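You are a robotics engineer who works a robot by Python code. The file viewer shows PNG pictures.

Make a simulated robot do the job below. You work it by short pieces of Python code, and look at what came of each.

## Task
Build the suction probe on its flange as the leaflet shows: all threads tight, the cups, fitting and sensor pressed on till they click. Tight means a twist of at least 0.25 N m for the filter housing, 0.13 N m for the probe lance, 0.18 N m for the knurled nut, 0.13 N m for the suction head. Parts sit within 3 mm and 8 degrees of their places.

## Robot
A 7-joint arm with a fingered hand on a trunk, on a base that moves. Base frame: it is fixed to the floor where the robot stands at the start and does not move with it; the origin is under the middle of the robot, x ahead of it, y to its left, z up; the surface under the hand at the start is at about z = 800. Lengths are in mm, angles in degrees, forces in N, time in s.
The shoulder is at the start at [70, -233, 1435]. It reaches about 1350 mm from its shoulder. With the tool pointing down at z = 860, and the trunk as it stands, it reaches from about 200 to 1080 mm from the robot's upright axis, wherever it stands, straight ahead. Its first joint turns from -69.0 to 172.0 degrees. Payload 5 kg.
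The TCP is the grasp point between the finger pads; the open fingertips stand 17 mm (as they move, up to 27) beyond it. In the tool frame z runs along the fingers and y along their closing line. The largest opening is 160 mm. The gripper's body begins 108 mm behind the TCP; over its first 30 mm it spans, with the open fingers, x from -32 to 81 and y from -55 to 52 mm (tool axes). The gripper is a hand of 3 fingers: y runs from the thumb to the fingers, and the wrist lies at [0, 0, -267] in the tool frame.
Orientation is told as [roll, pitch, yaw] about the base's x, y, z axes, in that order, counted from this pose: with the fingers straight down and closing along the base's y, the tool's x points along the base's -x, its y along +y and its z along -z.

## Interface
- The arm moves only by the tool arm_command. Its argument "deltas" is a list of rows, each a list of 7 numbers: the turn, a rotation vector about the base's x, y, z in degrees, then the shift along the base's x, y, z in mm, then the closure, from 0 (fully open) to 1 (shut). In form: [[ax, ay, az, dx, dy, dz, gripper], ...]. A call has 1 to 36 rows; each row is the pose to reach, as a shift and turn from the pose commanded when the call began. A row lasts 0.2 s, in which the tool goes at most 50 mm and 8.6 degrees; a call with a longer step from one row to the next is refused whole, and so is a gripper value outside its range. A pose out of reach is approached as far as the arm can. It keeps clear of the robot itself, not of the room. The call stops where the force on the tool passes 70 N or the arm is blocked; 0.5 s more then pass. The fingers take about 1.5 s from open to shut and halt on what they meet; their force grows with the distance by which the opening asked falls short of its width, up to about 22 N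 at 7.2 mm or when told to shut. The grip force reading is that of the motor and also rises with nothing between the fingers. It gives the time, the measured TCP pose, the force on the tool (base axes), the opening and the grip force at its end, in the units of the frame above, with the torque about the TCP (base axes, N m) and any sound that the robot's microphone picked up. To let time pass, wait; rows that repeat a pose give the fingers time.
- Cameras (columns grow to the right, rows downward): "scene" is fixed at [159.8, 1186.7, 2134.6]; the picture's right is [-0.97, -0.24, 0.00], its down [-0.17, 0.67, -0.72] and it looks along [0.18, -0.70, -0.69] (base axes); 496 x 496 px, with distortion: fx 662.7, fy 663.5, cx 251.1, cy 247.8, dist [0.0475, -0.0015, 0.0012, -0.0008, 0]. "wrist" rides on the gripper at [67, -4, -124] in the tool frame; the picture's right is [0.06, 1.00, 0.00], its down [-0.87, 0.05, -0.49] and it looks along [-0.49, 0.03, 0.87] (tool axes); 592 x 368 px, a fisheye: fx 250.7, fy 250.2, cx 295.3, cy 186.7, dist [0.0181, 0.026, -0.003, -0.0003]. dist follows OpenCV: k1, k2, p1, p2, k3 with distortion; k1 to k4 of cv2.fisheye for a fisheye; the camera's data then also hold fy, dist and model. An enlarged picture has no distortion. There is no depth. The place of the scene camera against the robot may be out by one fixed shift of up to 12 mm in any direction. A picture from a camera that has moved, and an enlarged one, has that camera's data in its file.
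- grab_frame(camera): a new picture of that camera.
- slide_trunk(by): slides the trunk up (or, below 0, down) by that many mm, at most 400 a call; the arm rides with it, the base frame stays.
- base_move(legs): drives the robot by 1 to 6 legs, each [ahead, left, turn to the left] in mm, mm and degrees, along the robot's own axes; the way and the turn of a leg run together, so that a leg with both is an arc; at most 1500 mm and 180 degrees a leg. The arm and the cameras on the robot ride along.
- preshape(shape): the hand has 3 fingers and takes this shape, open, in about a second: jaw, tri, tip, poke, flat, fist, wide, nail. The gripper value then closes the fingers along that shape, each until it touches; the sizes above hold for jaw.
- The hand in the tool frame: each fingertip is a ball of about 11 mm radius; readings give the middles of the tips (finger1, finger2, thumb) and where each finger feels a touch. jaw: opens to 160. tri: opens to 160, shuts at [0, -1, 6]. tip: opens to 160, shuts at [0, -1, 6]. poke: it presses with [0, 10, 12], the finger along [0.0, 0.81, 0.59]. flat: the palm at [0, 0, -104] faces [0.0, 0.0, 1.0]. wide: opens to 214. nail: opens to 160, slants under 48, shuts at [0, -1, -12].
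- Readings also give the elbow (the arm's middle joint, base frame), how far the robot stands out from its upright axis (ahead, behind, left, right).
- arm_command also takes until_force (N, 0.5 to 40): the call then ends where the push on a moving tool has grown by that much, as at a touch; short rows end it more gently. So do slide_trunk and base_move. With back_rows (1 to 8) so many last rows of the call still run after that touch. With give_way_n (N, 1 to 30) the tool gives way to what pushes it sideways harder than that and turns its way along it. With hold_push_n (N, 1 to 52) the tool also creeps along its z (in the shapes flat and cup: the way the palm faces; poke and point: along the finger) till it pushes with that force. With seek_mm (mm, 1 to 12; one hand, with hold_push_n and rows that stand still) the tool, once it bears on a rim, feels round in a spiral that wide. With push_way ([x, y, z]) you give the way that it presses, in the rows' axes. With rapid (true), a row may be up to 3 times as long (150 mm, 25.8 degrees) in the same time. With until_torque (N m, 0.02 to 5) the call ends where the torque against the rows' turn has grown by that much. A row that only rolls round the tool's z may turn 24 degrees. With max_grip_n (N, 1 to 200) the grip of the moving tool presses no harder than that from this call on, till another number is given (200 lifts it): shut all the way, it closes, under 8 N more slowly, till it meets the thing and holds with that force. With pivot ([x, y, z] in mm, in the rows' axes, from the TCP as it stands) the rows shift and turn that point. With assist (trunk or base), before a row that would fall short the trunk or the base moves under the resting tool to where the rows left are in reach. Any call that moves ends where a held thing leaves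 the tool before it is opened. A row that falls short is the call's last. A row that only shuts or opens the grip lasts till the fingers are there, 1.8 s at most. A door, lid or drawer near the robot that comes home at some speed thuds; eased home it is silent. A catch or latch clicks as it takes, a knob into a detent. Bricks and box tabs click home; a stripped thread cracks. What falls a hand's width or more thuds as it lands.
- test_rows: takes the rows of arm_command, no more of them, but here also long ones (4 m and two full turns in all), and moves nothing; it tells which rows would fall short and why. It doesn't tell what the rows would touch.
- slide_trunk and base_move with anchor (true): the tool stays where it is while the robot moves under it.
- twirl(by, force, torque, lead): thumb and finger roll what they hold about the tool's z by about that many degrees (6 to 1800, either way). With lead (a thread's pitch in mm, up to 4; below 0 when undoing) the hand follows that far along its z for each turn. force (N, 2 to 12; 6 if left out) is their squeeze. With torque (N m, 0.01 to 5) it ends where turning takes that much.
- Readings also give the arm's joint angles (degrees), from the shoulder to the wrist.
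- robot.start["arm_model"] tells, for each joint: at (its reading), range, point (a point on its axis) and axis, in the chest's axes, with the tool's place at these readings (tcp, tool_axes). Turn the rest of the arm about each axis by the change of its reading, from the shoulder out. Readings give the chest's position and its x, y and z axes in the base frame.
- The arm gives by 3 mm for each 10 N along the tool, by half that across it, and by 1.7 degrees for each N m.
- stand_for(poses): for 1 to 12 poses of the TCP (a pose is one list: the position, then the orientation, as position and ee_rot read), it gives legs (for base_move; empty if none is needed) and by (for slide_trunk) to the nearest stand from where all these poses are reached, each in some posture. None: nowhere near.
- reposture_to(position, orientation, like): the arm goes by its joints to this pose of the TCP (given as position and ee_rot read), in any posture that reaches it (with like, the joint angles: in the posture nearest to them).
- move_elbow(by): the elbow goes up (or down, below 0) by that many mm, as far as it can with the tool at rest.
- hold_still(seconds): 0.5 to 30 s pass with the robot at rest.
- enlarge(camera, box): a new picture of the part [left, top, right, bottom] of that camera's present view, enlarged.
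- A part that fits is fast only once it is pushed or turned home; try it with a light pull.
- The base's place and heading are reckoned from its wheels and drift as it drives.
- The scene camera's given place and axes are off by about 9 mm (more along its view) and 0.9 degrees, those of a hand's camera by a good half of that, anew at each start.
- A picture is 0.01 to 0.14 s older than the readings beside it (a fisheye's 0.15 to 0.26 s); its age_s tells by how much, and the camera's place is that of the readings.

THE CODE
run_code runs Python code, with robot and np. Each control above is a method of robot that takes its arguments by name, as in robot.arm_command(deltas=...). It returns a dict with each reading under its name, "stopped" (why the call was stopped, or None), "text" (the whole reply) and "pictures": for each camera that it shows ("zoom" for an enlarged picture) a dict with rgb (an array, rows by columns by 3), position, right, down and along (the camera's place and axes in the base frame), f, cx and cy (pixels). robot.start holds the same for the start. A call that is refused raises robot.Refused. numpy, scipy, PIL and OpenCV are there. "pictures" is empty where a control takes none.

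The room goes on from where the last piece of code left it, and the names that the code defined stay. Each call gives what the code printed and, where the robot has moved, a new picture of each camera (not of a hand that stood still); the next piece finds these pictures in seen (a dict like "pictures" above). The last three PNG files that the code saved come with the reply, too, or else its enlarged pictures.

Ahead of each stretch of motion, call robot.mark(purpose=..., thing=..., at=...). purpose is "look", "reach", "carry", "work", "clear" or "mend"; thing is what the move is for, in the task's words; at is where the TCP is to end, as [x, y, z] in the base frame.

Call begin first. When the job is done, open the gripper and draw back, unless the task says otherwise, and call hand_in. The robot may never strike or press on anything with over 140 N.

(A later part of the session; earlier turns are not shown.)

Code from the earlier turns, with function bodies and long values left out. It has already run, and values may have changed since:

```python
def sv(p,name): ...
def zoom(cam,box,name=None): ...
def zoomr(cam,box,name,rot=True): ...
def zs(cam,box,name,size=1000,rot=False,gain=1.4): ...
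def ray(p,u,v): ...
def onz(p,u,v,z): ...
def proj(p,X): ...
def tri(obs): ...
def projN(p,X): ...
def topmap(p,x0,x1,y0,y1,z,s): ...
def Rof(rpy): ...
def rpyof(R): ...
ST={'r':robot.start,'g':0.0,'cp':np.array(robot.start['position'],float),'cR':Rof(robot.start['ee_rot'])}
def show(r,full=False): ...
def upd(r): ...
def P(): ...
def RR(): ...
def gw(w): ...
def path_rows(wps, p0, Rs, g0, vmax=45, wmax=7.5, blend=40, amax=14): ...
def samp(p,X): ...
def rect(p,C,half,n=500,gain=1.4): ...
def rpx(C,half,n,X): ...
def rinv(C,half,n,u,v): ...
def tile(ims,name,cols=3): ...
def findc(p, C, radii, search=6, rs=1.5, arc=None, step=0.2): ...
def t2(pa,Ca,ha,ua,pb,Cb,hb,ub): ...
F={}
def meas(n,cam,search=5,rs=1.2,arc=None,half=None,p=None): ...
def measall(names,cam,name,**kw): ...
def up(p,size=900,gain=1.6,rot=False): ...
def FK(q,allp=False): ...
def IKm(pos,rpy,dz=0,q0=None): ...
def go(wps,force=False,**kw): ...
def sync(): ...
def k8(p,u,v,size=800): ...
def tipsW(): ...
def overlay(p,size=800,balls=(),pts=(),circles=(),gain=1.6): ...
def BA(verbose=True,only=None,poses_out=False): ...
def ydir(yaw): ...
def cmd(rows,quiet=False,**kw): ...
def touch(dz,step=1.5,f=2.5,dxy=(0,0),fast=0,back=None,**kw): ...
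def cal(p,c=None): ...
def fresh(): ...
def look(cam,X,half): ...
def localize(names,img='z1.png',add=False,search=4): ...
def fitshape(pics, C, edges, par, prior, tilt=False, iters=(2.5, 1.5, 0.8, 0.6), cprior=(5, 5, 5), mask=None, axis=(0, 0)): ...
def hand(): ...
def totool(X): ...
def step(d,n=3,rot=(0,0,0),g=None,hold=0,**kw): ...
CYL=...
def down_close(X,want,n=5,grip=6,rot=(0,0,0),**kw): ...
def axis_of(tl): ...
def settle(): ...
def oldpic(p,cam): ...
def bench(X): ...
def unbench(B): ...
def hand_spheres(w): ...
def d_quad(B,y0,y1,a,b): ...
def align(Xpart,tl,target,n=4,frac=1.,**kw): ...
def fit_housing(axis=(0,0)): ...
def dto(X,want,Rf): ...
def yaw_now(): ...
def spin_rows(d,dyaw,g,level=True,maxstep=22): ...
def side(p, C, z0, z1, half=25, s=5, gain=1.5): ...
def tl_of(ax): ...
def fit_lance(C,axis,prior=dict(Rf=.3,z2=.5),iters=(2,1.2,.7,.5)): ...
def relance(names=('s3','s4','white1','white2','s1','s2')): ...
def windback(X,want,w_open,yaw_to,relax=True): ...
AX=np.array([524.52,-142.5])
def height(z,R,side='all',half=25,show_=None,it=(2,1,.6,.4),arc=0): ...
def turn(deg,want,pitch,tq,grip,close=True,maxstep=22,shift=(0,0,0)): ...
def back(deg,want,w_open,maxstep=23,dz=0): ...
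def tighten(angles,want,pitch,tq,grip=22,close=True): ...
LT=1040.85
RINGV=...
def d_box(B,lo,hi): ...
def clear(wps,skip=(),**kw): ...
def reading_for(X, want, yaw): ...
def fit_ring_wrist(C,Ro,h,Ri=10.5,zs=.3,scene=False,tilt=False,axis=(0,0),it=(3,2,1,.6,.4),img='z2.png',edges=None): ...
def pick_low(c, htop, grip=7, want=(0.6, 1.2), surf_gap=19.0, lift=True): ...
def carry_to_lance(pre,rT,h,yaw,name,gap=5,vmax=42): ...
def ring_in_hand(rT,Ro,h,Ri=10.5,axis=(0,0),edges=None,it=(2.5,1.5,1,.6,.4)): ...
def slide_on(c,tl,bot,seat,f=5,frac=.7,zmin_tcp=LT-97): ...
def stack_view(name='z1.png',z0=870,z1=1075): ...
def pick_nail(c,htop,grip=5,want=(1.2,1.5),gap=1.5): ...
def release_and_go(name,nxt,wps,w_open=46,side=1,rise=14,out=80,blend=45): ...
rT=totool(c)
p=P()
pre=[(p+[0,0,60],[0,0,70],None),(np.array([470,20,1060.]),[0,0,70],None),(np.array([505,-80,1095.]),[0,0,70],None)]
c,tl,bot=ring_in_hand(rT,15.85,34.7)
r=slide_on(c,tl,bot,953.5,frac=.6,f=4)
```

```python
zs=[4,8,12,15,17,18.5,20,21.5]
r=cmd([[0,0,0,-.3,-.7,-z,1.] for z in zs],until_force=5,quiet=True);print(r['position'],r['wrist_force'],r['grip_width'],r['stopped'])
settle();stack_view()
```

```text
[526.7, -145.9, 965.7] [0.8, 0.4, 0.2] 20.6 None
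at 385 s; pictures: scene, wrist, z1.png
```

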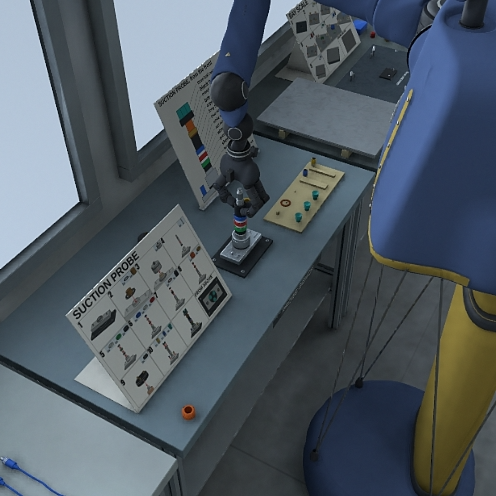

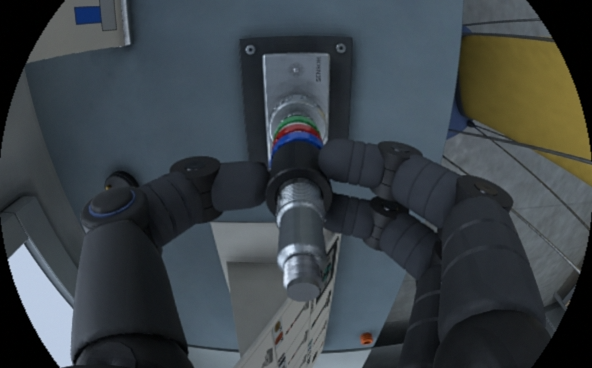

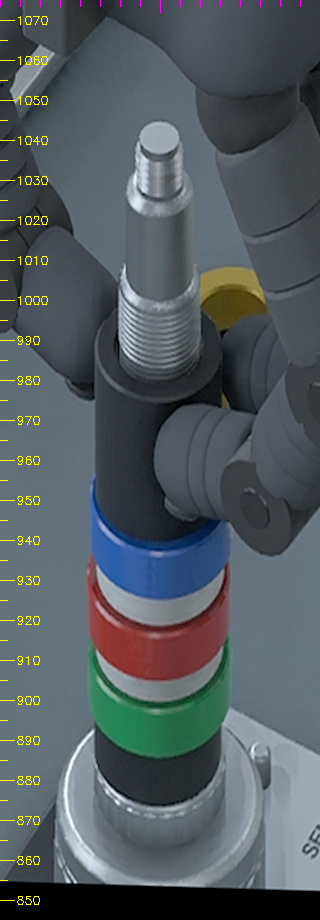

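```python
W=F['washer']['C'];print(F['washer'],bench(W))
a=look('scene',W+[0,0,5],90)
tile([up(a,900)],'z1.png')
print(RINGV,CYL)
print({k:(np.round(v['C'],1),np.round(bench(v['C']),1)) for k,v in F.items()})
```

```text
{'C': array([ 443.05, -380.31,  813.64]), 'r': array([11.45, 16.65])} [ 529.   -247.15  813.64]
[(<function <lambda> at 0x7f2e0f302980>, <function <lambda> at 0x7f2e0f2e1080>, 'far', 85), (<function <lambda> at 0x7f2e0f2e3420>, <function <lambda> at 0x7f2e0f2e11c0>, 'near', 85), (<function <lambda> at 0x7f2e0f2e2020>, <function <lambda> at 0x7f2e0f2e18a0>, 'near', 70), (<function <lambda> at 0x7f2e0f2e0720>, <function <lambda> at 0x7f2e0f2e07c0>, 'line')] [(<function <lambda> at 0x7f2e0fc25760>, <function <lambda> at 0x7f2e0f300900>, 'far'), (<function <lambda> at 0x7f2e0f300040>, <function <lambda> at 0x7f2e0f300680>, 'near'), (<function <lambda> at 0x7f2e0f3019e0>, <function <lambda> at 0x7f2e0f3014e0>, 'line')]
{'s1': (array([589.1, -86. , 814.1]), array([590.5,  75.6, 814.1])), 's2': (array([498.7, -60.7, 814.1]), array([496.7,  75.6, 814.1])), 's3': (array([ 460. , -199.2,  814.1]), array([496.6, -68.1, 814.1])), 'boss': (array([ 524.5, -142.5,  851.4]), array([543.5,   3.8, 851.4])), 'pinA': (array([534.5, -89.9, 841.6]), array([539. ,  57.2, 841.6])), 'pinS': (array([ 507.6, -187.8,  841.5]), array([539.4, -44.4, 841.5])), 'cup1': (array([ 388.7, -307.7,  835.3]), array([ 457.1, -191.8,  835.3])), 'cup2': (array([ 373. , -365.5,  835.3]), array([ 457.5, -251.8,  835.3])), 'cup3': (array([ 357.2, -423.3,  835.3]), array([ 457.9, -311.7,  835.3])), 'seal': (array([ 371.6, -493.7,  822.8]), array([ 490.7, -375.5,  822.8])), 'green': (array([ 312.8, -295.6,  813.7]), array([ 380.8, -200.6,  813.7])), 'lancetop': (array([ 456.3, -325.7,  974.1]), array([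 527.1, -191. ,  974.1])), 'fitting': (array([ 408.2, -525.8,  837.8]), array([ 534.5, -396.7,  837.8])), 'white1': (array([ 393.4, -143.7,  809.7]), array([417.5, -32.6, 809.7])), 'nut': (array([ 560.8, -355.8,  815. ]), array([ 635.8, -191.8,  815. ])), 'blue': (array([ 507.2, -564.4,  813.7]), array([ 640.3, -407.2,  813.7])), 'short': (array([ 517.8, -624.6,  830.2]), array([ 666.7, -462.4,  830.2])), 's4': (array([ 550.3, -224.4,  814.1]), array([590.4, -68.1, 814.1])), 'filter': (array([ 674.4, -109. ,  822.1]), array([678.9,  76.4, 822.1])), 'head': (array([ 803.3, -121.6,  818.6]), array([806.4,  98.9, 818.6])), 'white2': (array([ 797.9, -204.1,  809.7]), array([823.4,  18. , 809.7])), 'housing': (array([799.5,  46.7, 834.6]), array([757.5, 260. , 834.6])), 'washer': (array([ 443. , -380.3,  813.6]), array([ 529. , -247.2,  813.6])), 'long': (array([439.9, 103. , 837.2]), array([396. , 217.5, 837.2])), 'sensor': (array([ 389. , -575.8,  850. ]), array([ 529.5, -449.9,  850. ])), 'sealb': (array([ 368.5, -494.4,  822.8]), array([ 487.9, -377.1,  822.8])), 'red': (array([842.1, 144.6, 813.7]), array([772.2, 365.8, 813.7]))}
at 385 s; pictures: z1.png
```

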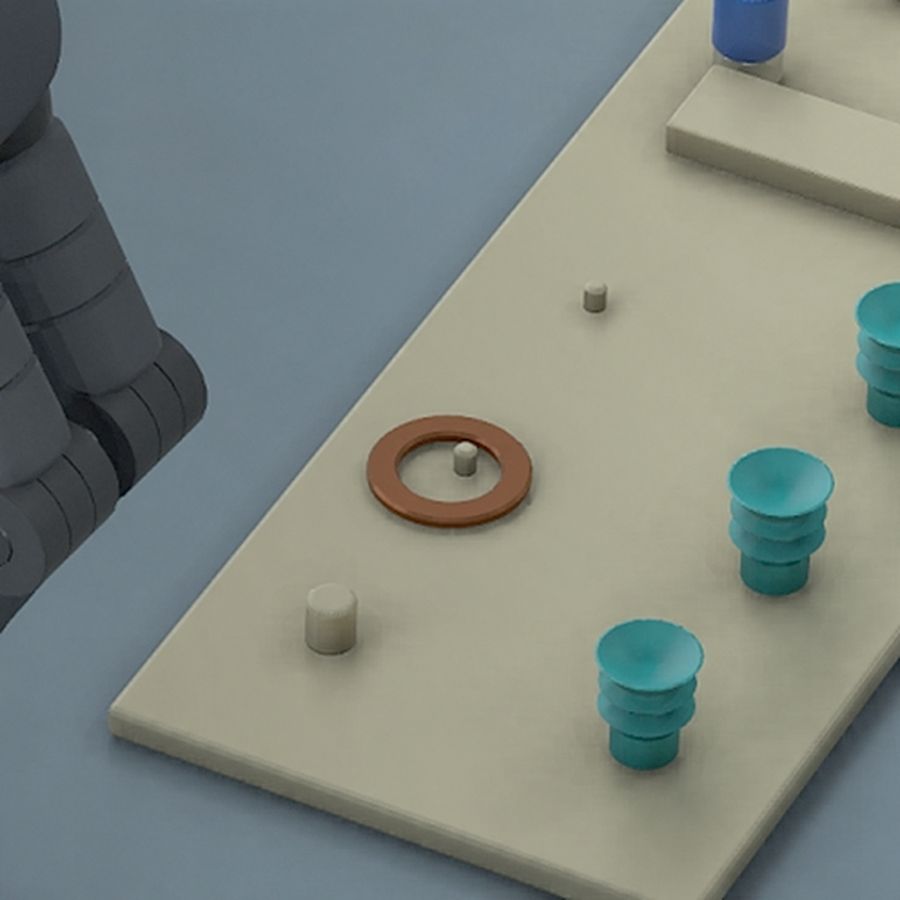

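```python
t,R=hand()
a=look('wrist',t+R@np.array([0,-50,-20.]),45);b=look('wrist',t+R@np.array([15,50,-20.]),45);s=look('scene',t+R@np.array([0,0,-25.]),85)
tile([up(a,600),up(b,600)],'z1.png');tile([up(s,900)],'z2.png')
print(ST['r']['fingertips'],a['rgb'].shape,s['rgb'].shape)
```

```text
[[14.9, 18.0, -11.8], [-14.4, 20.6, -11.5], [0.0, -25.0, -13.1]] (592, 592, 3) (496, 496, 3)
at 385 s; pictures: z1.png, z2.png
```

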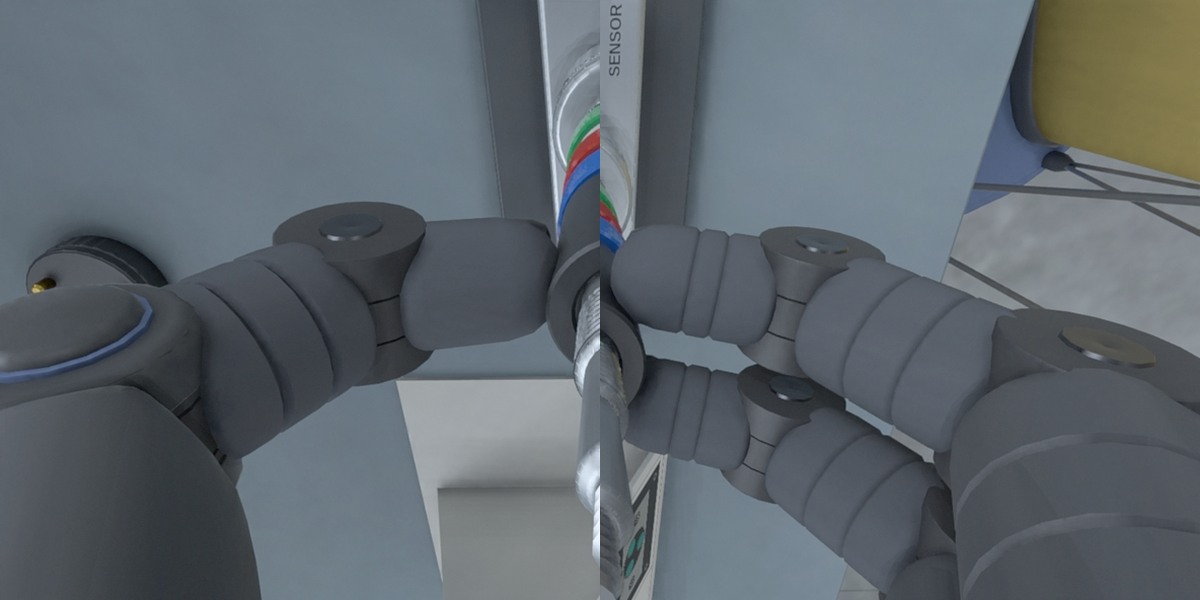

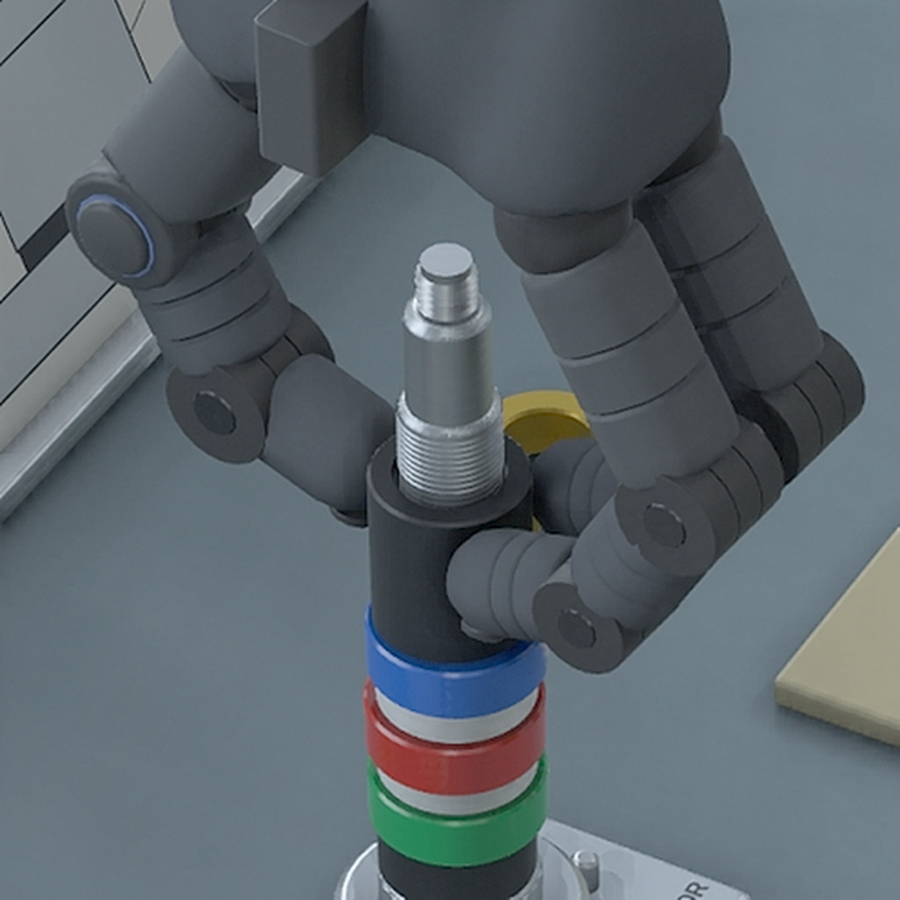

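```python
for nm,pw,uw,us in [('thumb dip',a,(351,226),(214,412)),('f1 dip',b,(217,243),(577,628)),('f1 pip',b,(507,345),(665,524))]:
    X,e=tri([k8(pw,*uw,600),k8(s,*us,900)]);print(nm,totool(X),e)
for nm,us,xx in [('thumb nail',(350,520),3),('f1 nail',(478,636),17),('thumb dip low',(235,462),11),('f1 dip low',(595,672),25.5)]:
    o,d=ray(*k8(s,*us,900));o2=R.T@(o-t);d2=R.T@d;print(nm,o2+d2*(xx-o2[0])/d2[0])
a2=look('scene',W+[0,0,5],90)
for nm,u,z in [('pegL base',(331,636),810),('peg in',(465,467),810),('peg s',(595,304),810),('edge1',(110,713),810),('edge2',(600,100),810),('edge3',(715,895),810),('washer',(449,468),812.5)]:
    X=onz(*k8(a2,*u,900),z);print(nm,X,bench(X))
X0=onz(*k8(a2,331,636,900),810);o,d=ray(*k8(a2,331,600,900));k=((X0-o)[:2]@d[:2])/(d[:2]@d[:2]);print('peg top',o+d*k)
```

```text
thumb dip [  5.06 -57.94  -3.05] [array([-7.7,  2.3]), array([3.5, 2.4])]
f1 dip [10.28 41.74  4.31] [array([-66.4,  36.6]), array([44.3, -8.8])]
f1 pip [  9.94  65.11 -39.18] [array([-140.8,   51.1]), array([ 51.2, -22.9])]
thumb nail [  3.   -25.73   7.18]
f1 nail [17.   -5.69 37.75]
thumb dip low [ 11.   -59.42  13.39]
f1 dip low [25.5  16.45 42.79]
pegL base [ 456.21 -327.01  810.  ] [ 527.35 -192.28  810.  ]
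peg in [ 440.57 -384.85  810.  ] [ 527.84 -252.19  810.  ]
peg s [ 424.77 -442.74  810.  ] [ 528.19 -312.2   810.  ]
edge1 [ 494.16 -293.98  810.  ] [ 555.01 -150.26  810.  ]
edge2 [ 436.88 -510.47  810.  ] [ 558.06 -374.18  810.  ]
edge3 [ 367.1  -269.04  810.  ] [ 425.93 -160.4   810.  ]
washer [ 443.17 -380.85  812.5 ] [ 529.26 -247.64  812.5 ]
peg top [ 456.42 -326.97  819.53]
at 385 s; pictures: 860_zoom.png
```

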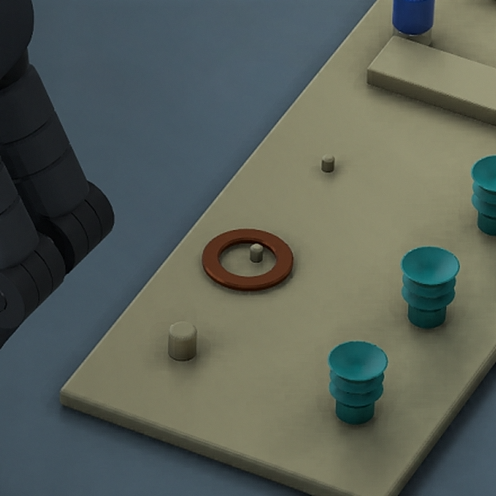

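```python
def onx(p,u,size,xx):
    o,d=ray(*k8(p,*u,size));o2=R.T@(o-t);d2=R.T@d;return o2+d2*(xx-o2[0])/d2[0]
for nm,us,xx in [('thumb dip',(214,412),-11),('thumb dip low',(235,462),-11),('f2 dip',(577,628),-25),('f2 dip low',(595,672),-25),('f2 pip',(665,524),-26),('thumb nail',(350,520),-2),('f2 nail',(478,636),-17)]: print(nm,onx(s,us,900,xx))
print(onx(a,(351,226),600,13),onx(b,(217,243),600,27),onx(b,(507,345),600,28))
```

```text
thumb dip [-11.   -47.12 -20.1 ]
thumb dip low [-11.   -42.6   -9.59]
f2 dip [-25.    47.24 -19.69]
f2 dip low [-25.    51.22 -10.6 ]
f2 pip [-26.    68.11 -55.67]
thumb nail [ -2.   -22.03   1.95]
f2 nail [-17.    18.56   1.68]
[ 13.   -49.59 -18.35] [ 27.    44.42 -16.76] [ 28.    68.02 -53.22]
at 385 s; pictures: none, as the robot has not moved
```

```python
def finger_pts(w,shape='nail'):
    S=[]
    for sx,sy in((14.7,1),(-14.7,1),(0,-1)):
        y=w/2+11
        if shape=='nail': K=[(y,-12,11.5),(y+26,-19,12),(y*.6+55,-55,13),(35,-105,15)]
        else: K=[(y,6,11.5),(y+17,-15,12),(y*.7+42,-48,14),(35,-105,15)]
        K=np.array(K,float)
        for i in range(3):
            for s_ in np.linspace(0,1,6):
                k=K[i]*(1-s_)+K[i+1]*s_;S.append((sx,sy*k[0],k[1],k[2]))
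    return np.array(S)
def cyl_clear(T,yaw,w,obs,shape='nail'):
    S=finger_pts(w,shape);X=S[:,:3]@Rof([0,0,yaw]).T+T;out={}
    for n,(C,rr) in obs.items():
        out[n]=round(float((np.hypot(np.maximum(np.hypot(*(X-C)[:,:2].T)-rr,0),np.maximum(X[:,2]-C[2],0))-S[:,3]).min()),1)
    return out
TRO={'pegL':(np.array([456.3,-327,820.]),5),'pegs':(np.array([424.8,-442.7,815.5]),2.5),'cup1':(F['cup1']['C'],10.7),'cup2':(F['cup2']['C'],10.7),'cup3':(F['cup3']['C'],10.7),'nut':(F['nut']['C'],18)}
for y in range(-70,250,8):
    o=cyl_clear(np.r_[W[:2],809.],y,42,TRO)
    Rr=Rof([0,0,y]);ed=max(bench(W+Rr@np.array(v))[0] for v in [(14.7,28,0),(-14.7,28,0),(0,-28,0)])
    print(y,min(o.values()),o,'nail x',round(ed))
```

```text
-70 10.8 {'pegL': 14.4, 'pegs': 38.8, 'cup1': 64.8, 'cup2': 15.0, 'cup3': 10.8, 'nut': 32.5} nail x 560
-62 9.6 {'pegL': 9.7, 'pegs': 33.2, 'cup1': 65.7, 'cup2': 23.4, 'cup3': 9.6, 'nut': 32.1} nail x 559
-54 4.4 {'pegL': 4.4, 'pegs': 26.9, 'cup1': 60.8, 'cup2': 30.7, 'cup3': 12.0, 'nut': 34.0} nail x 558
-46 -1.0 {'pegL': -1.0, 'pegs': 20.0, 'cup1': 55.9, 'cup2': 37.0, 'cup3': 17.2, 'nut': 37.7} nail x 556
-38 -5.7 {'pegL': -5.7, 'pegs': 13.0, 'cup1': 51.1, 'cup2': 42.1, 'cup3': 24.4, 'nut': 43.0} nail x 553
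-30 -6.6 {'pegL': -6.6, 'pegs': 6.6, 'cup1': 46.4, 'cup2': 46.6, 'cup3': 32.5, 'nut': 49.6} nail x 550
-22 -4.9 {'pegL': -4.9, 'pegs': 2.2, 'cup1': 40.4, 'cup2': 49.2, 'cup3': 41.3, 'nut': 57.0} nail x 547
-14 -0.1 {'pegL': -0.1, 'pegs': 1.4, 'cup1': 32.8, 'cup2': 44.4, 'cup3': 50.0, 'nut': 64.6} nail x 543
-6 -4.9 {'pegL': -4.9, 'pegs': 4.4, 'cup1': 24.3, 'cup2': 39.5, 'cup3': 58.2, 'nut': 70.6} nail x 539
2 -6.6 {'pegL': -6.6, 'pegs': 10.1, 'cup1': 16.2, 'cup2': 34.6, 'cup3': 64.9, 'nut': 75.2} nail x 537
10 -5.8 {'pegL': -5.8, 'pegs': 17.1, 'cup1': 9.1, 'cup2': 29.8, 'cup3': 69.9, 'nut': 79.9} nail x 541
18 -1.0 {'pegL': -1.0, 'pegs': 24.0, 'cup1': 4.4, 'cup2': 25.1, 'cup3': 70.5, 'nut': 84.8} nail x 544
26 3.3 {'pegL': 4.3, 'pegs': 30.6, 'cup1': 3.3, 'cup2': 19.5, 'cup3': 65.5, 'nut': 87.3} nail x 548
34 6.4 {'pegL': 9.6, 'pegs': 36.5, 'cup1': 6.4, 'cup2': 12.6, 'cup3': 60.7, 'nut': 82.1} nail x 550
42 4.8 {'pegL': 14.4, 'pegs': 41.6, 'cup1': 5.1, 'cup2': 4.8, 'cup3': 55.9, 'nut': 74.9} nail x 553
50 -3.8 {'pegL': 19.1, 'pegs': 46.1, 'cup1': 3.2, 'cup2': -3.8, 'cup3': 51.1, 'nut': 67.0} nail x 554
58 -11.3 {'pegL': 23.9, 'pegs': 50.5, 'cup1': 5.4, 'cup2': -11.3, 'cup3': 44.7, 'nut': 59.3} nail x 556
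66 -12.2 {'pegL': 28.8, 'pegs': 50.5, 'cup1': 11.0, 'cup2': -12.2, 'cup3': 36.6, 'nut': 52.0} nail x 557
74 -8.9 {'pegL': 33.7, 'pegs': 45.7, 'cup1': 18.6, 'cup2': -8.9, 'cup3': 28.2, 'nut': 45.5} nail x 557
82 -8.7 {'pegL': 38.4, 'pegs': 40.8, 'cup1': 26.8, 'cup2': -8.7, 'cup3': 20.1, 'nut': 39.9} nail x 557
90 -12.2 {'pegL': 40.0, 'pegs': 36.0, 'cup1': 35.3, 'cup2': -12.2, 'cup3': 13.4, 'nut': 35.9} nail x 556
98 -11.4 {'pegL': 35.7, 'pegs': 31.2, 'cup1': 42.4, 'cup2': -11.4, 'cup3': 9.0, 'nut': 33.8} nail x 555
106 -4.0 {'pegL': 31.3, 'pegs': 26.7, 'cup1': 47.9, 'cup2': -4.0, 'cup3': 8.2, 'nut': 33.8} nail x 553
114 4.6 {'pegL': 26.9, 'pegs': 21.7, 'cup1': 52.5, 'cup2': 4.6, 'cup3': 11.1, 'nut': 36.0} nail x 551
122 9.7 {'pegL': 21.7, 'pegs': 16.0, 'cup1': 57.3, 'cup2': 12.4, 'cup3': 9.7, 'nut': 40.1} nail x 548
130 8.0 {'pegL': 15.9, 'pegs': 10.0, 'cup1': 62.2, 'cup2': 19.3, 'cup3': 8.0, 'nut': 45.8} nail x 545
138 4.6 {'pegL': 9.7, 'pegs': 4.6, 'cup1': 67.1, 'cup2': 25.0, 'cup3': 10.2, 'nut': 52.4} nail x 541
146 1.1 {'pegL': 3.4, 'pegs': 1.1, 'cup1': 63.5, 'cup2': 29.7, 'cup3': 15.5, 'nut': 59.7} nail x 538
154 -2.6 {'pegL': -2.6, 'pegs': 1.3, 'cup1': 58.3, 'cup2': 34.5, 'cup3': 22.8, 'nut': 67.4} nail x 538
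162 -5.7 {'pegL': -5.7, 'pegs': 5.4, 'cup1': 51.5, 'cup2': 39.4, 'cup3': 31.1, 'nut': 75.4} nail x 543
170 -5.7 {'pegL': -5.7, 'pegs': 2.6, 'cup1': 43.2, 'cup2': 44.3, 'cup3': 39.6, 'nut': 82.4} nail x 546
178 -2.7 {'pegL': -2.7, 'pegs': 0.8, 'cup1': 34.6, 'cup2': 49.1, 'cup3': 47.1, 'nut': 87.5} nail x 550
186 2.7 {'pegL': 3.3, 'pegs': 2.7, 'cup1': 25.9, 'cup2': 46.7, 'cup3': 52.9, 'nut': 84.5} nail x 553
194 7.5 {'pegL': 9.6, 'pegs': 7.5, 'cup1': 17.8, 'cup2': 42.2, 'cup3': 57.5, 'nut': 79.7} nail x 556
202 10.8 {'pegL': 15.9, 'pegs': 13.5, 'cup1': 10.8, 'cup2': 37.1, 'cup3': 62.3, 'nut': 74.9} nail x 558
210 6.1 {'pegL': 21.7, 'pegs': 19.3, 'cup1': 6.1, 'cup2': 30.8, 'cup3': 67.2, 'nut': 70.3} nail x 559
218 4.7 {'pegL': 26.8, 'pegs': 24.7, 'cup1': 4.7, 'cup2': 23.5, 'cup3': 72.1, 'nut': 64.2} nail x 560
226 7.2 {'pegL': 31.3, 'pegs': 29.3, 'cup1': 7.2, 'cup2': 15.2, 'cup3': 68.4, 'nut': 56.5} nail x 561
234 6.6 {'pegL': 35.7, 'pegs': 33.9, 'cup1': 12.7, 'cup2': 6.6, 'cup3': 62.8, 'nut': 49.2} nail x 560
242 -1.6 {'pegL': 40.0, 'pegs': 38.7, 'cup1': 20.1, 'cup2': -1.6, 'cup3': 55.6, 'nut': 42.7} nail x 560
at 385 s; pictures: none, as the robot has not moved
```

```python
Wc=np.array([443.1,-380.5,812.6])
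T=reading_for(Wc,(1.2,1.0,22),124)
wps=[(np.array([462,-320,940.]),[0,0,105],gw(44)),(T+[0,0,35],[0,0,124],gw(44)),(T,[0,0,124],None)]
p=P();ux=Rof([0,0,70])[:,0]
wp=[(p+ux*12+[0,0,14],[0,0,70],gw(46)),(p+ux*80+[0,0,16],None,None)]+wps
clear(wp,blend=45);t_=go(wp,test=True)
if 'every row is in reach' in t_['text']:
    r=release_and_go('long black sleeve','copper washer',wps,w_open=44,side=1)
    stack_view('z3.png')
    localize(['cup1','cup2','cup3','nut','fitting','s3','s4'],img='z1.png')
    c,tl=fit_ring_wrist(Wc,16.6,2.4,10.6)
    print(c,tl)
```

```text
clearance {'L1': 145, 'L1s': 231, 'L2': 158, 'wall': 293, 'plate': 219, 'flange': 106, 'tray': -13, 'lance': 1, 'head': 254}
13 every row is in reach
fingertips at the last pose, as now bent (base frame): [[439.0, -403.0, 846.0], [420.0, -380.0, 846.0], [466.0, -366.0, 847.0]]
clearance {'L1': 146, 'L1s': 231, 'L2': 158, 'wall': 293, 'plate': 219, 'flange': 106, 'tray': -13, 'lance': 8, 'head': 249}
[443.5, -380.2, 835.3] [0.1, -0.1, 124.0] [82.2, 65.2, -123.8, 127.2, -57.5, -26.2, -68.8] None [-863.0, 77.0]
loc [-0.29  2.8   0.69  0.07  0.14 -0.02] true tcp [ 441.89 -378.14  836.01] -read [-1.61  2.06  0.71] {'cup1': (0.2, -0.3), 'cup2': (-0.4, 0.2), 'nut': (0.2, -1.3), 'fitting': (0.2, 0.6), 's3': (-0.4, 0.2), 's4': (6.0, -0.1)}
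fit C [ 443.2  -380.84  813.39] tilt [0. 0.] {'Ro': 16.72, 'Ri': 10.55, 'h': 2.42} med 0.08 n 172
in tool [ 3.52  0.45 22.31]
[ 443.2  -380.84  813.39] [0. 0.]
at 390 s; pictures: scene, wrist, z3.png, z1.png, z2.png
```

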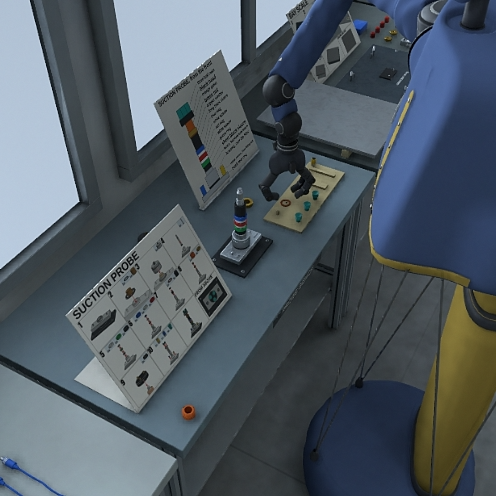

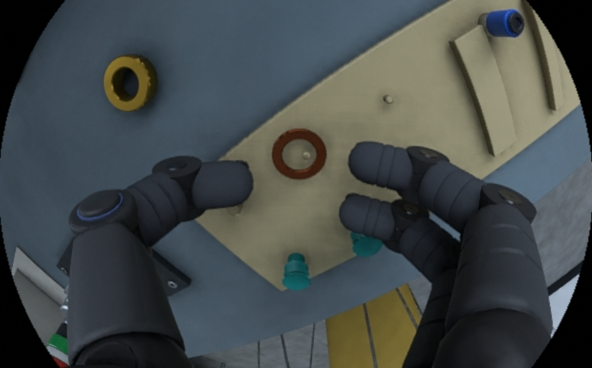

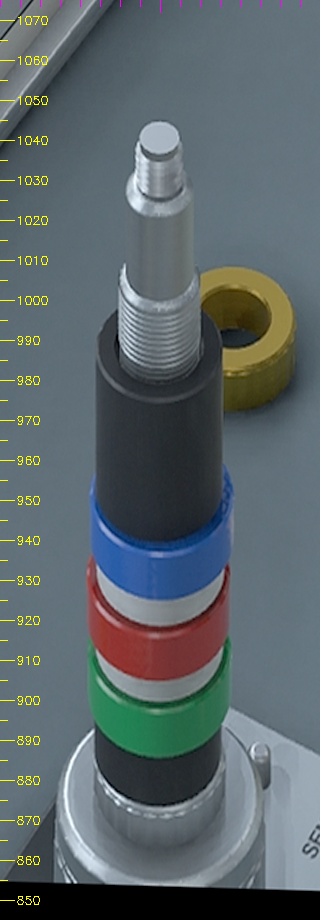

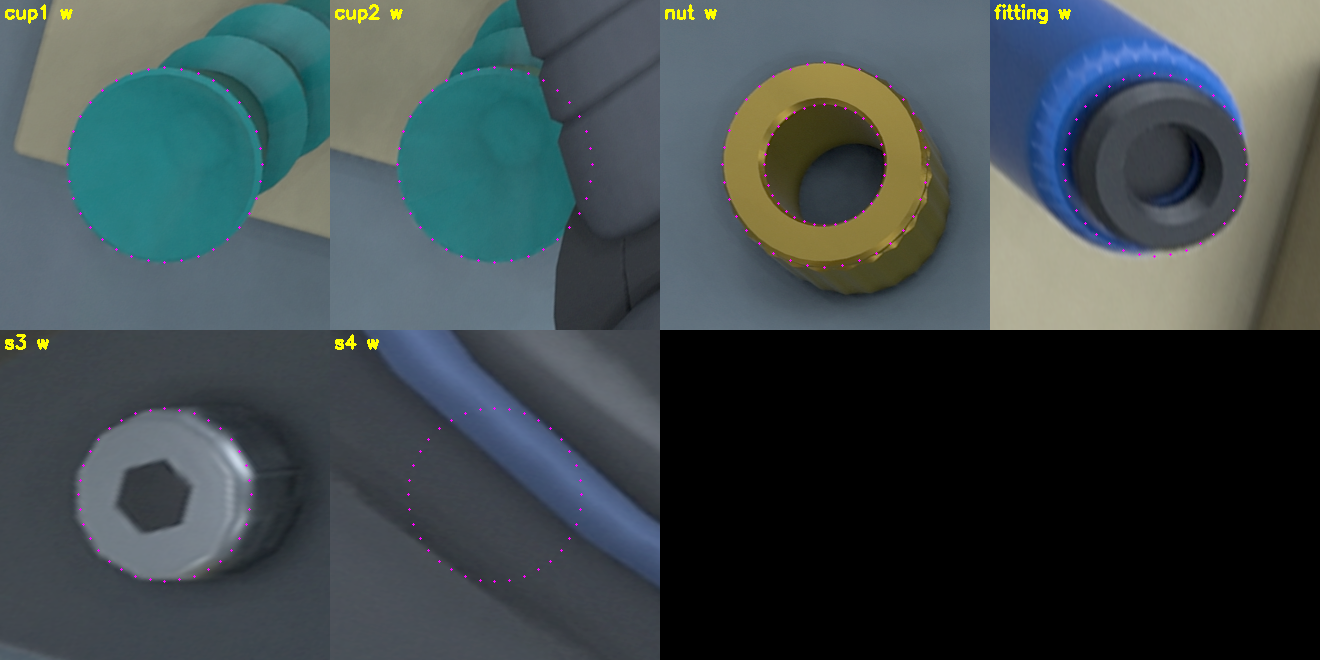

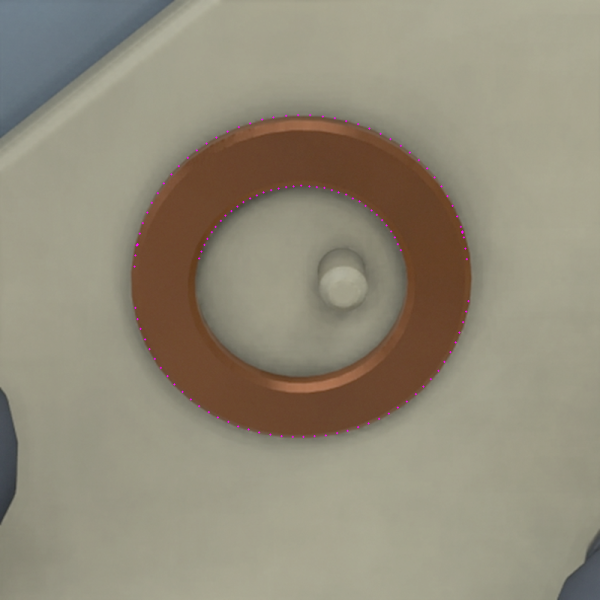

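```python
PF1=look('wrist',F['fitting']['C']-[0,0,12],25);PC1=look('wrist',F['cup1']['C']-[0,0,12],25);PN1=look('wrist',F['nut']['C']-[0,0,6],30)
robot.mark(purpose='reach',thing='copper washer',at=[float(x) for x in P()-[0,0,26]])
r=pick_nail(c,3.0,grip=5,gap=-1.5,want=(1.0,0.5))
settle();print(ST['r']['grip_width'],ST['r']['grasp_force'],ST['r'].get('touch'),ST['r']['fingertips'])
c2,tl2=fit_ring_wrist(c,16.7,2.4,10.55,zs=1,tilt=True,scene=True);rT=totool(c2)
```

```text
down 26.8 [447.8, -383.7, 806.9] [-0.2, -0.3, 0.8] 39.4 [[15.2, 29.0, -13.2], [-14.9, 29.2, -13.0], [1.0, -29.3, -14.1]] None stopped in row 12: the force on the tool changed by as much as was asked; the commanded pose now lies on the row's line, as far along as the tool got
closed [447.3, -383.5, 806.9] 20.7 5.2 [[14.9, 20.1, -12.1], [-15.3, 20.9, -12.2], [0.1, -23.6, -13.0]] [[8.6, 12.9, -2.4], [-10.2, 14.2, -2.4], [0.3, -18.2, -2.3]] [-1.1, -1.5, 4.9]
20.7 5.0 [[8.9, 13.1, -1.5], [-10.5, 14.2, -2.3], [-0.1, -18.1, -2.0]] [[14.9, 20.1, -12.1], [-15.3, 20.9, -12.2], [0.1, -23.6, -13.0]]
fit C [ 445.28 -381.26  812.51] tilt [-0.14 -0.25] {'Ro': 16.68, 'Ri': 10.72, 'h': 2.03} med 0.06 n 216
in tool [-1.39  0.34 -6.26]
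at 395 s; pictures: scene, wrist, z2.png
```

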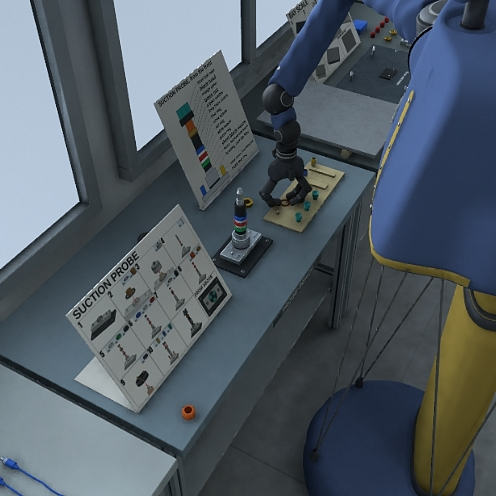

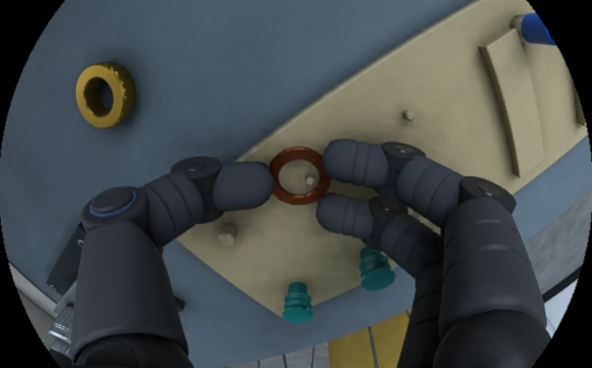

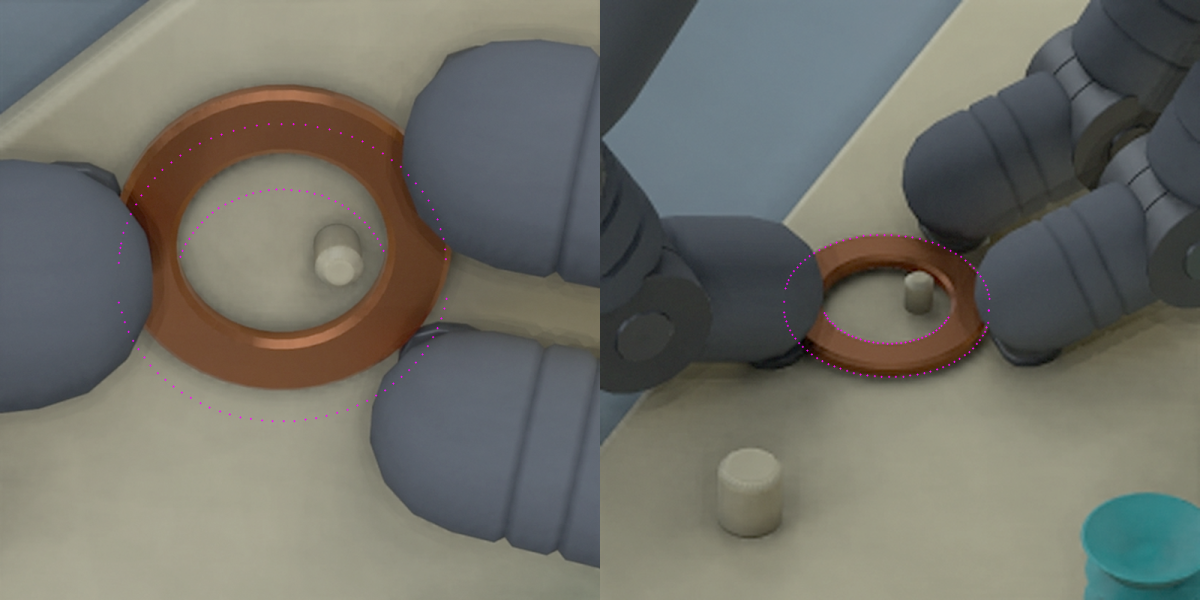

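```python
t,R=hand()
c2,tl2=fit_ring_wrist(t+R@np.array([1.5,.3,-3.]),16.7,2.4,10.55,zs=3,img='z3.png');rT=totool(c2)
T=reading_for(np.r_[AX,LT+5+3],rT,70)
robot.mark(purpose='carry',thing='copper washer',at=[float(x) for x in T])
r=cmd([[0,0,0,0,0,z,1.] for z in (3,9,17,25)],quiet=True);print(r['position'],r['grip_width'],r['grasp_force'],r.get('touch'),r['stopped'])
if r.get('touch') and len(r['touch'])==3 and r['grip_width']>15:
    p=P();pre=[(p+[0,0,50],[0,0,124],None),(np.array([480,-270,1040.]),[0,0,92],None),(np.array([510,-190,1075.]),[0,0,75],None)]
    carry_to_lance(pre,rT,3,70,'copper washer',vmax=36)
    c,tl,bot=ring_in_hand(rT,16.7,2.4,10.55)
```

```text
fit C [ 447.44 -384.03  811.62] tilt [-0.  0.] {'Ro': 16.7, 'Ri': 10.57, 'h': 2.38} med 0.03 n 124
in tool [ 2.11  0.1  -5.4 ]
[447.5, -384.2, 831.0] 20.3 5.1 [[8.6, 14.0, -2.0], [-8.8, 13.2, -2.3], [0.2, -15.9, -1.8]] None
clearance {'L1': 148, 'L1s': 231, 'L2': 166, 'wall': 303, 'plate': 225, 'flange': 135, 'tray': -12, 'lance': 1, 'head': 298}
[525.4, -141.1, 1042.9] 20.3 5.4 [[9.0, 13.1, -2.4], [-8.8, 13.1, -2.0], [0.2, -15.6, -2.7]] None
loc [ 1.8   2.36  0.92 -0.05  0.09  0.03] true tcp [ 524.4  -138.44 1043.33] -read [-1.2   3.06  0.43] {'s3': (0.1, 0.2), 's4': (-0.2, -0.2), 's1': (0.1, -0.3), 'head': (0.2, 0.4)}
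fit C [ 524.12 -140.36 1048.02] tilt [0.14 0.81] {'Ro': 16.71, 'Ri': 10.69, 'h': 2.28} med 0.06 n 221
in tool [ 1.78 -0.04 -4.81]
bottom [ 524.08 -140.36 1045.07] off axis [ 0.44 -2.14]
at 400 s; pictures: scene, wrist, z3.png, z2.png
```

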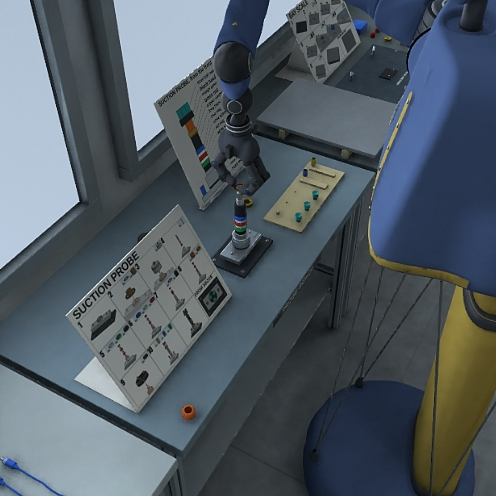

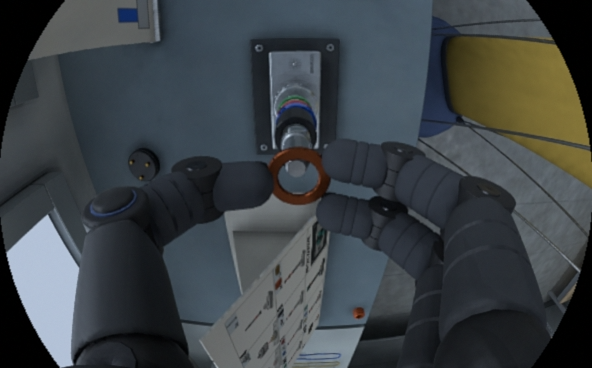

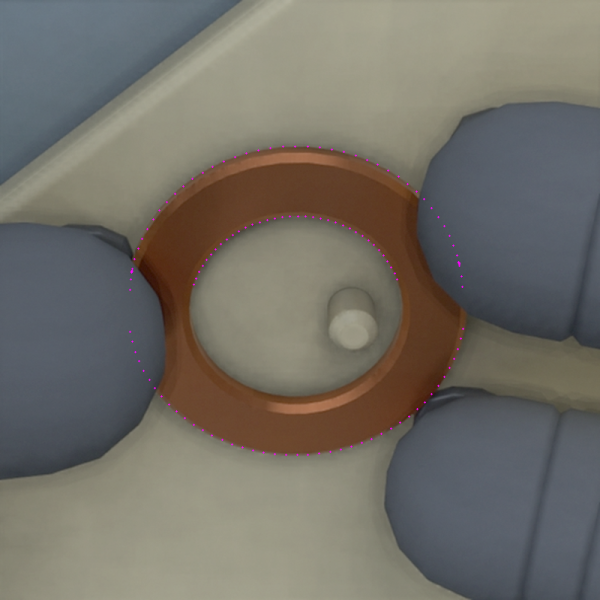

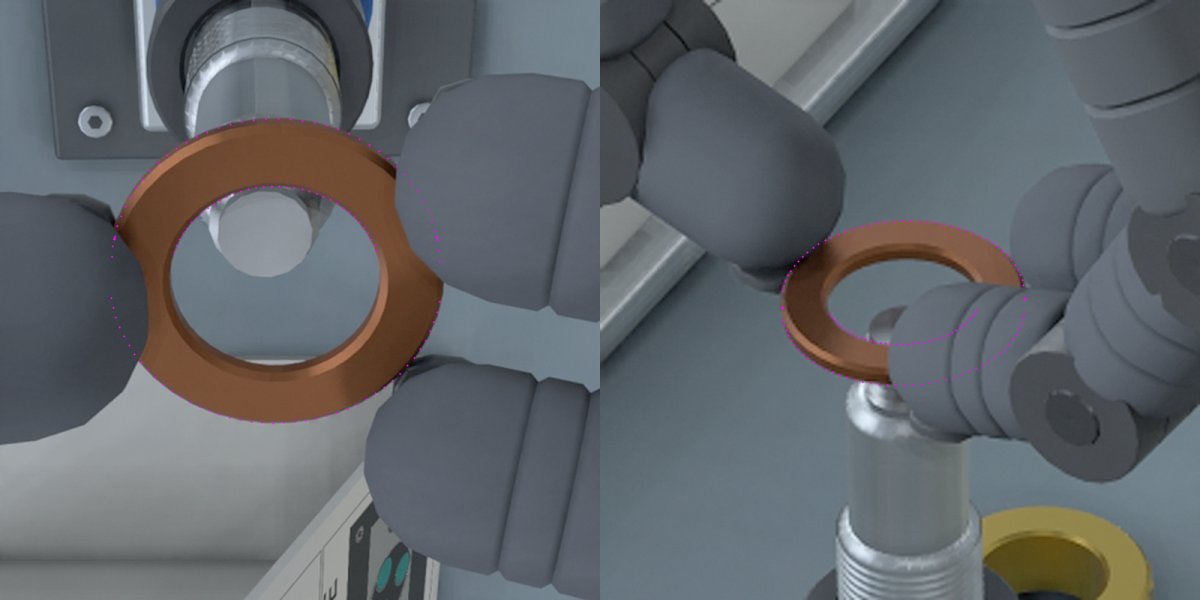

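```python
robot.mark(purpose='carry',thing='copper washer',at=[526.,-143.,987.])
d=np.r_[(AX-bot[:2])*.9,0];D=bot[2]-1009
rv=-np.array([tl[0],tl[1],0.])*.4
zs=[1.5,4,9,15,21,27,32,D]
r=cmd([[*(rv*min(1,(i+1)/2)),*(d[:2]*min(1,(i+1)/2)),-z,1.] for i,z in enumerate(zs)],until_force=3,quiet=True);print(r['position'],r['wrist_force'],r['stopped'])
settle();rT=np.array([1.78,-.04,-4.9])
c,tl,bot=ring_in_hand(rT,16.7,2.4,10.6)
```

```text
[526.5, -144.8, 1006.8] [0.7, 0.2, -0.7] None
loc [ 0.96  1.19  1.87 -0.03  0.07  0.08] true tcp [ 525.88 -142.44 1006.19] -read [-0.52  2.26 -1.01] {'s3': (0.0, 0.2), 's4': (-0.2, -0.2), 's1': (0.0, -0.4), 'head': (0.2, 0.8)}
fit C [ 524.02 -142.8  1012.87] tilt [-0.43 -1.4 ] {'Ro': 16.68, 'Ri': 10.77, 'h': 2.52} med 0.08 n 242
in tool [ 1.69  0.34 -4.57]
bottom [ 524.09 -142.82 1009.93] off axis [0.43 0.32]
at 403 s; pictures: scene, wrist, z2.png
```

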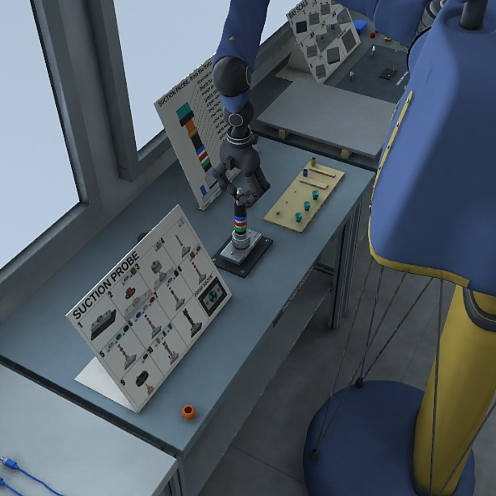

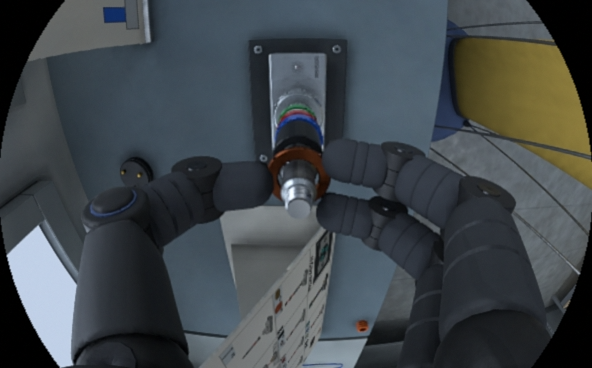

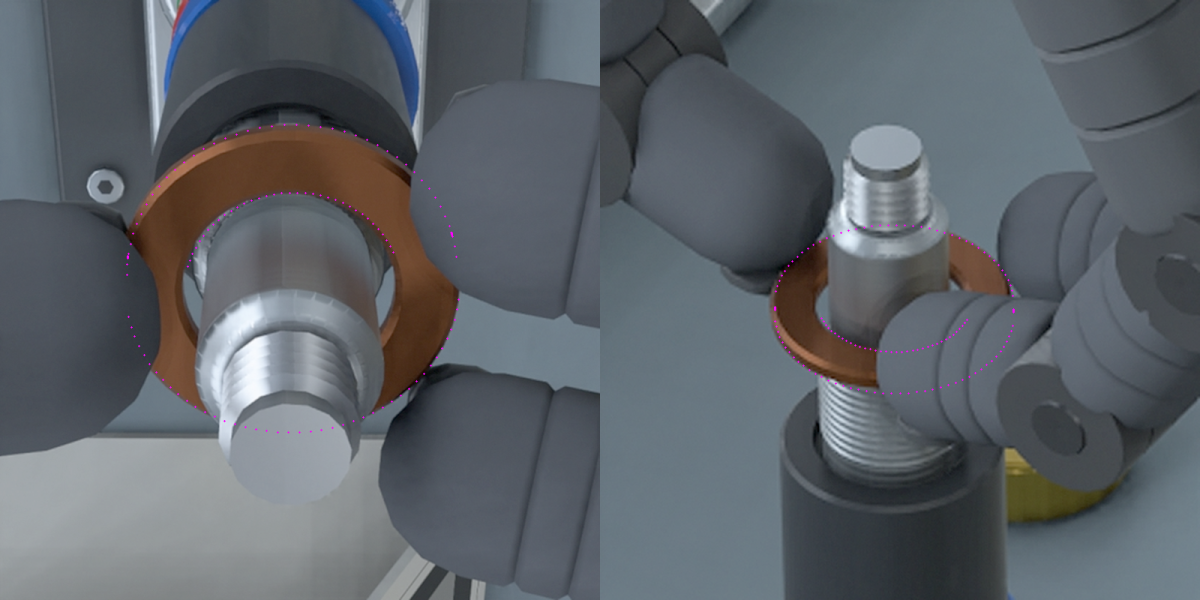

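```python
zs=[2,4,6,8,11,14,17,19,20.5,22]
r=cmd([[0,0,0,0,.2,-z,1.] for z in zs],until_force=3,quiet=True);print(r['position'],r['wrist_force'],r['grip_width'],r['stopped'])
settle();stack_view();tile([up(look('wrist',np.r_[AX,992],30),600)],'z2.png')
```

```text
[528.1, -143.5, 986.1] [-1.7, 0.1, 0.2] 20.3 None
at 406 s; pictures: scene, wrist, z1.png, z2.png
```

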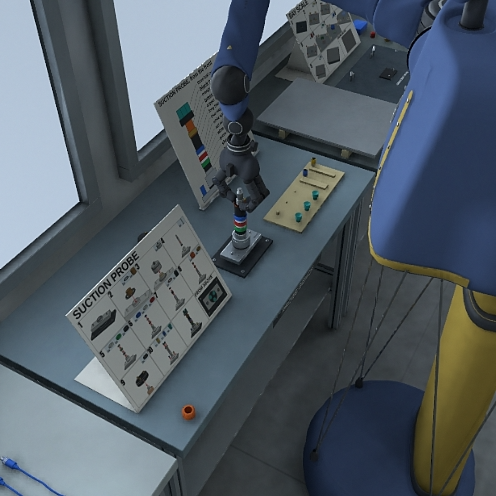

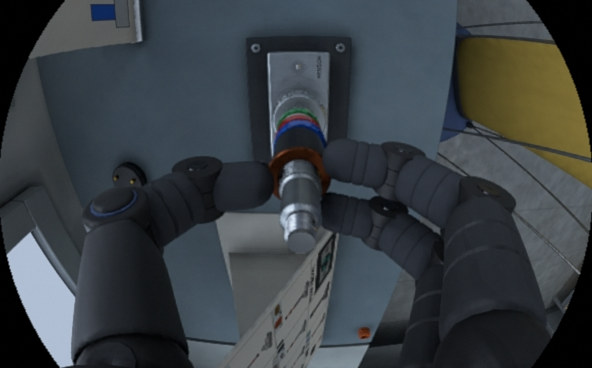

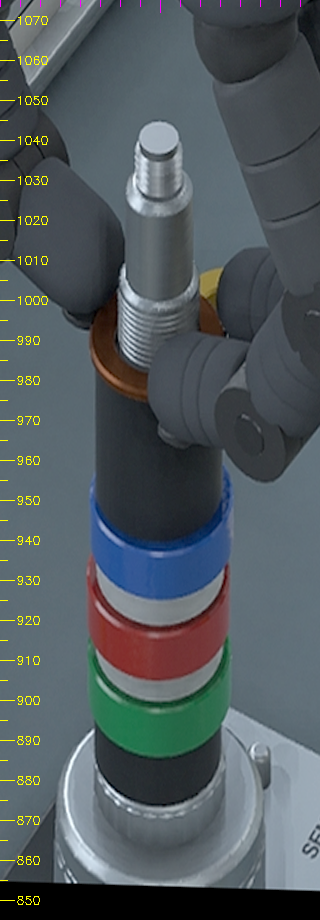

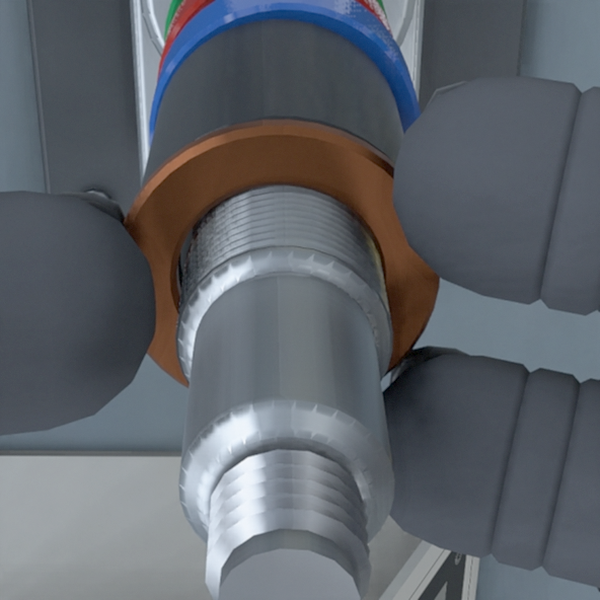

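```python
N=F['nut']['C'].copy()
T=reading_for(N,(1.2,1.0,16),70)
wps=[(np.array([535,-310,960.]),[0,0,70],gw(47)),(T+[0,0,40],[0,0,70],None),(T,[0,0,70],None)]
r=release_and_go('copper washer','knurled nut',wps,w_open=46,side=1)
stack_view('z3.png')
localize(['cup1','cup2','cup3','s3','s4','head'],img='z1.png')
c,tl=fit_ring_wrist(N,17.8,12.5,10,zs=1.5,scene=True)
print(c,tl,ST['r']['fingertips'])
```

```text
clearance {'L1': 149, 'L1s': 234, 'L2': 39, 'wall': 198, 'plate': 267, 'flange': 95, 'tray': 27, 'lance': 11, 'head': 261}
[564.2, -358.6, 827.8] [-0.2, 0.0, 69.9] [85.5, 55.7, -123.3, 115.5, -56.8, -17.8, -14.5] None [-859.0, 81.0]
loc [1.67 2.98 1.75 0.08 0.13 0.21] true tcp [ 563.22 -354.89  827.66] -read [-0.98  3.71 -0.14] {'cup1': (-0.3, 0.3), 'cup2': (0.2, -0.1), 's4': (0.2, -1.1), 'head': (-0.1, 0.8)}
fit C [ 560.62 -356.47  814.58] tilt [-0.  0.] {'Ro': 17.81, 'Ri': 10.26, 'h': 11.85} med 0.11 n 304
in tool [ 3.84  2.64 14.26]
[ 560.62 -356.47  814.58] [-0.  0.] [[14.3, 34.0, -11.4], [-15.5, 33.5, -10.8], [-0.4, -34.6, -13.4]]
at 410 s; pictures: scene, wrist, z3.png, z1.png, z2.png
```

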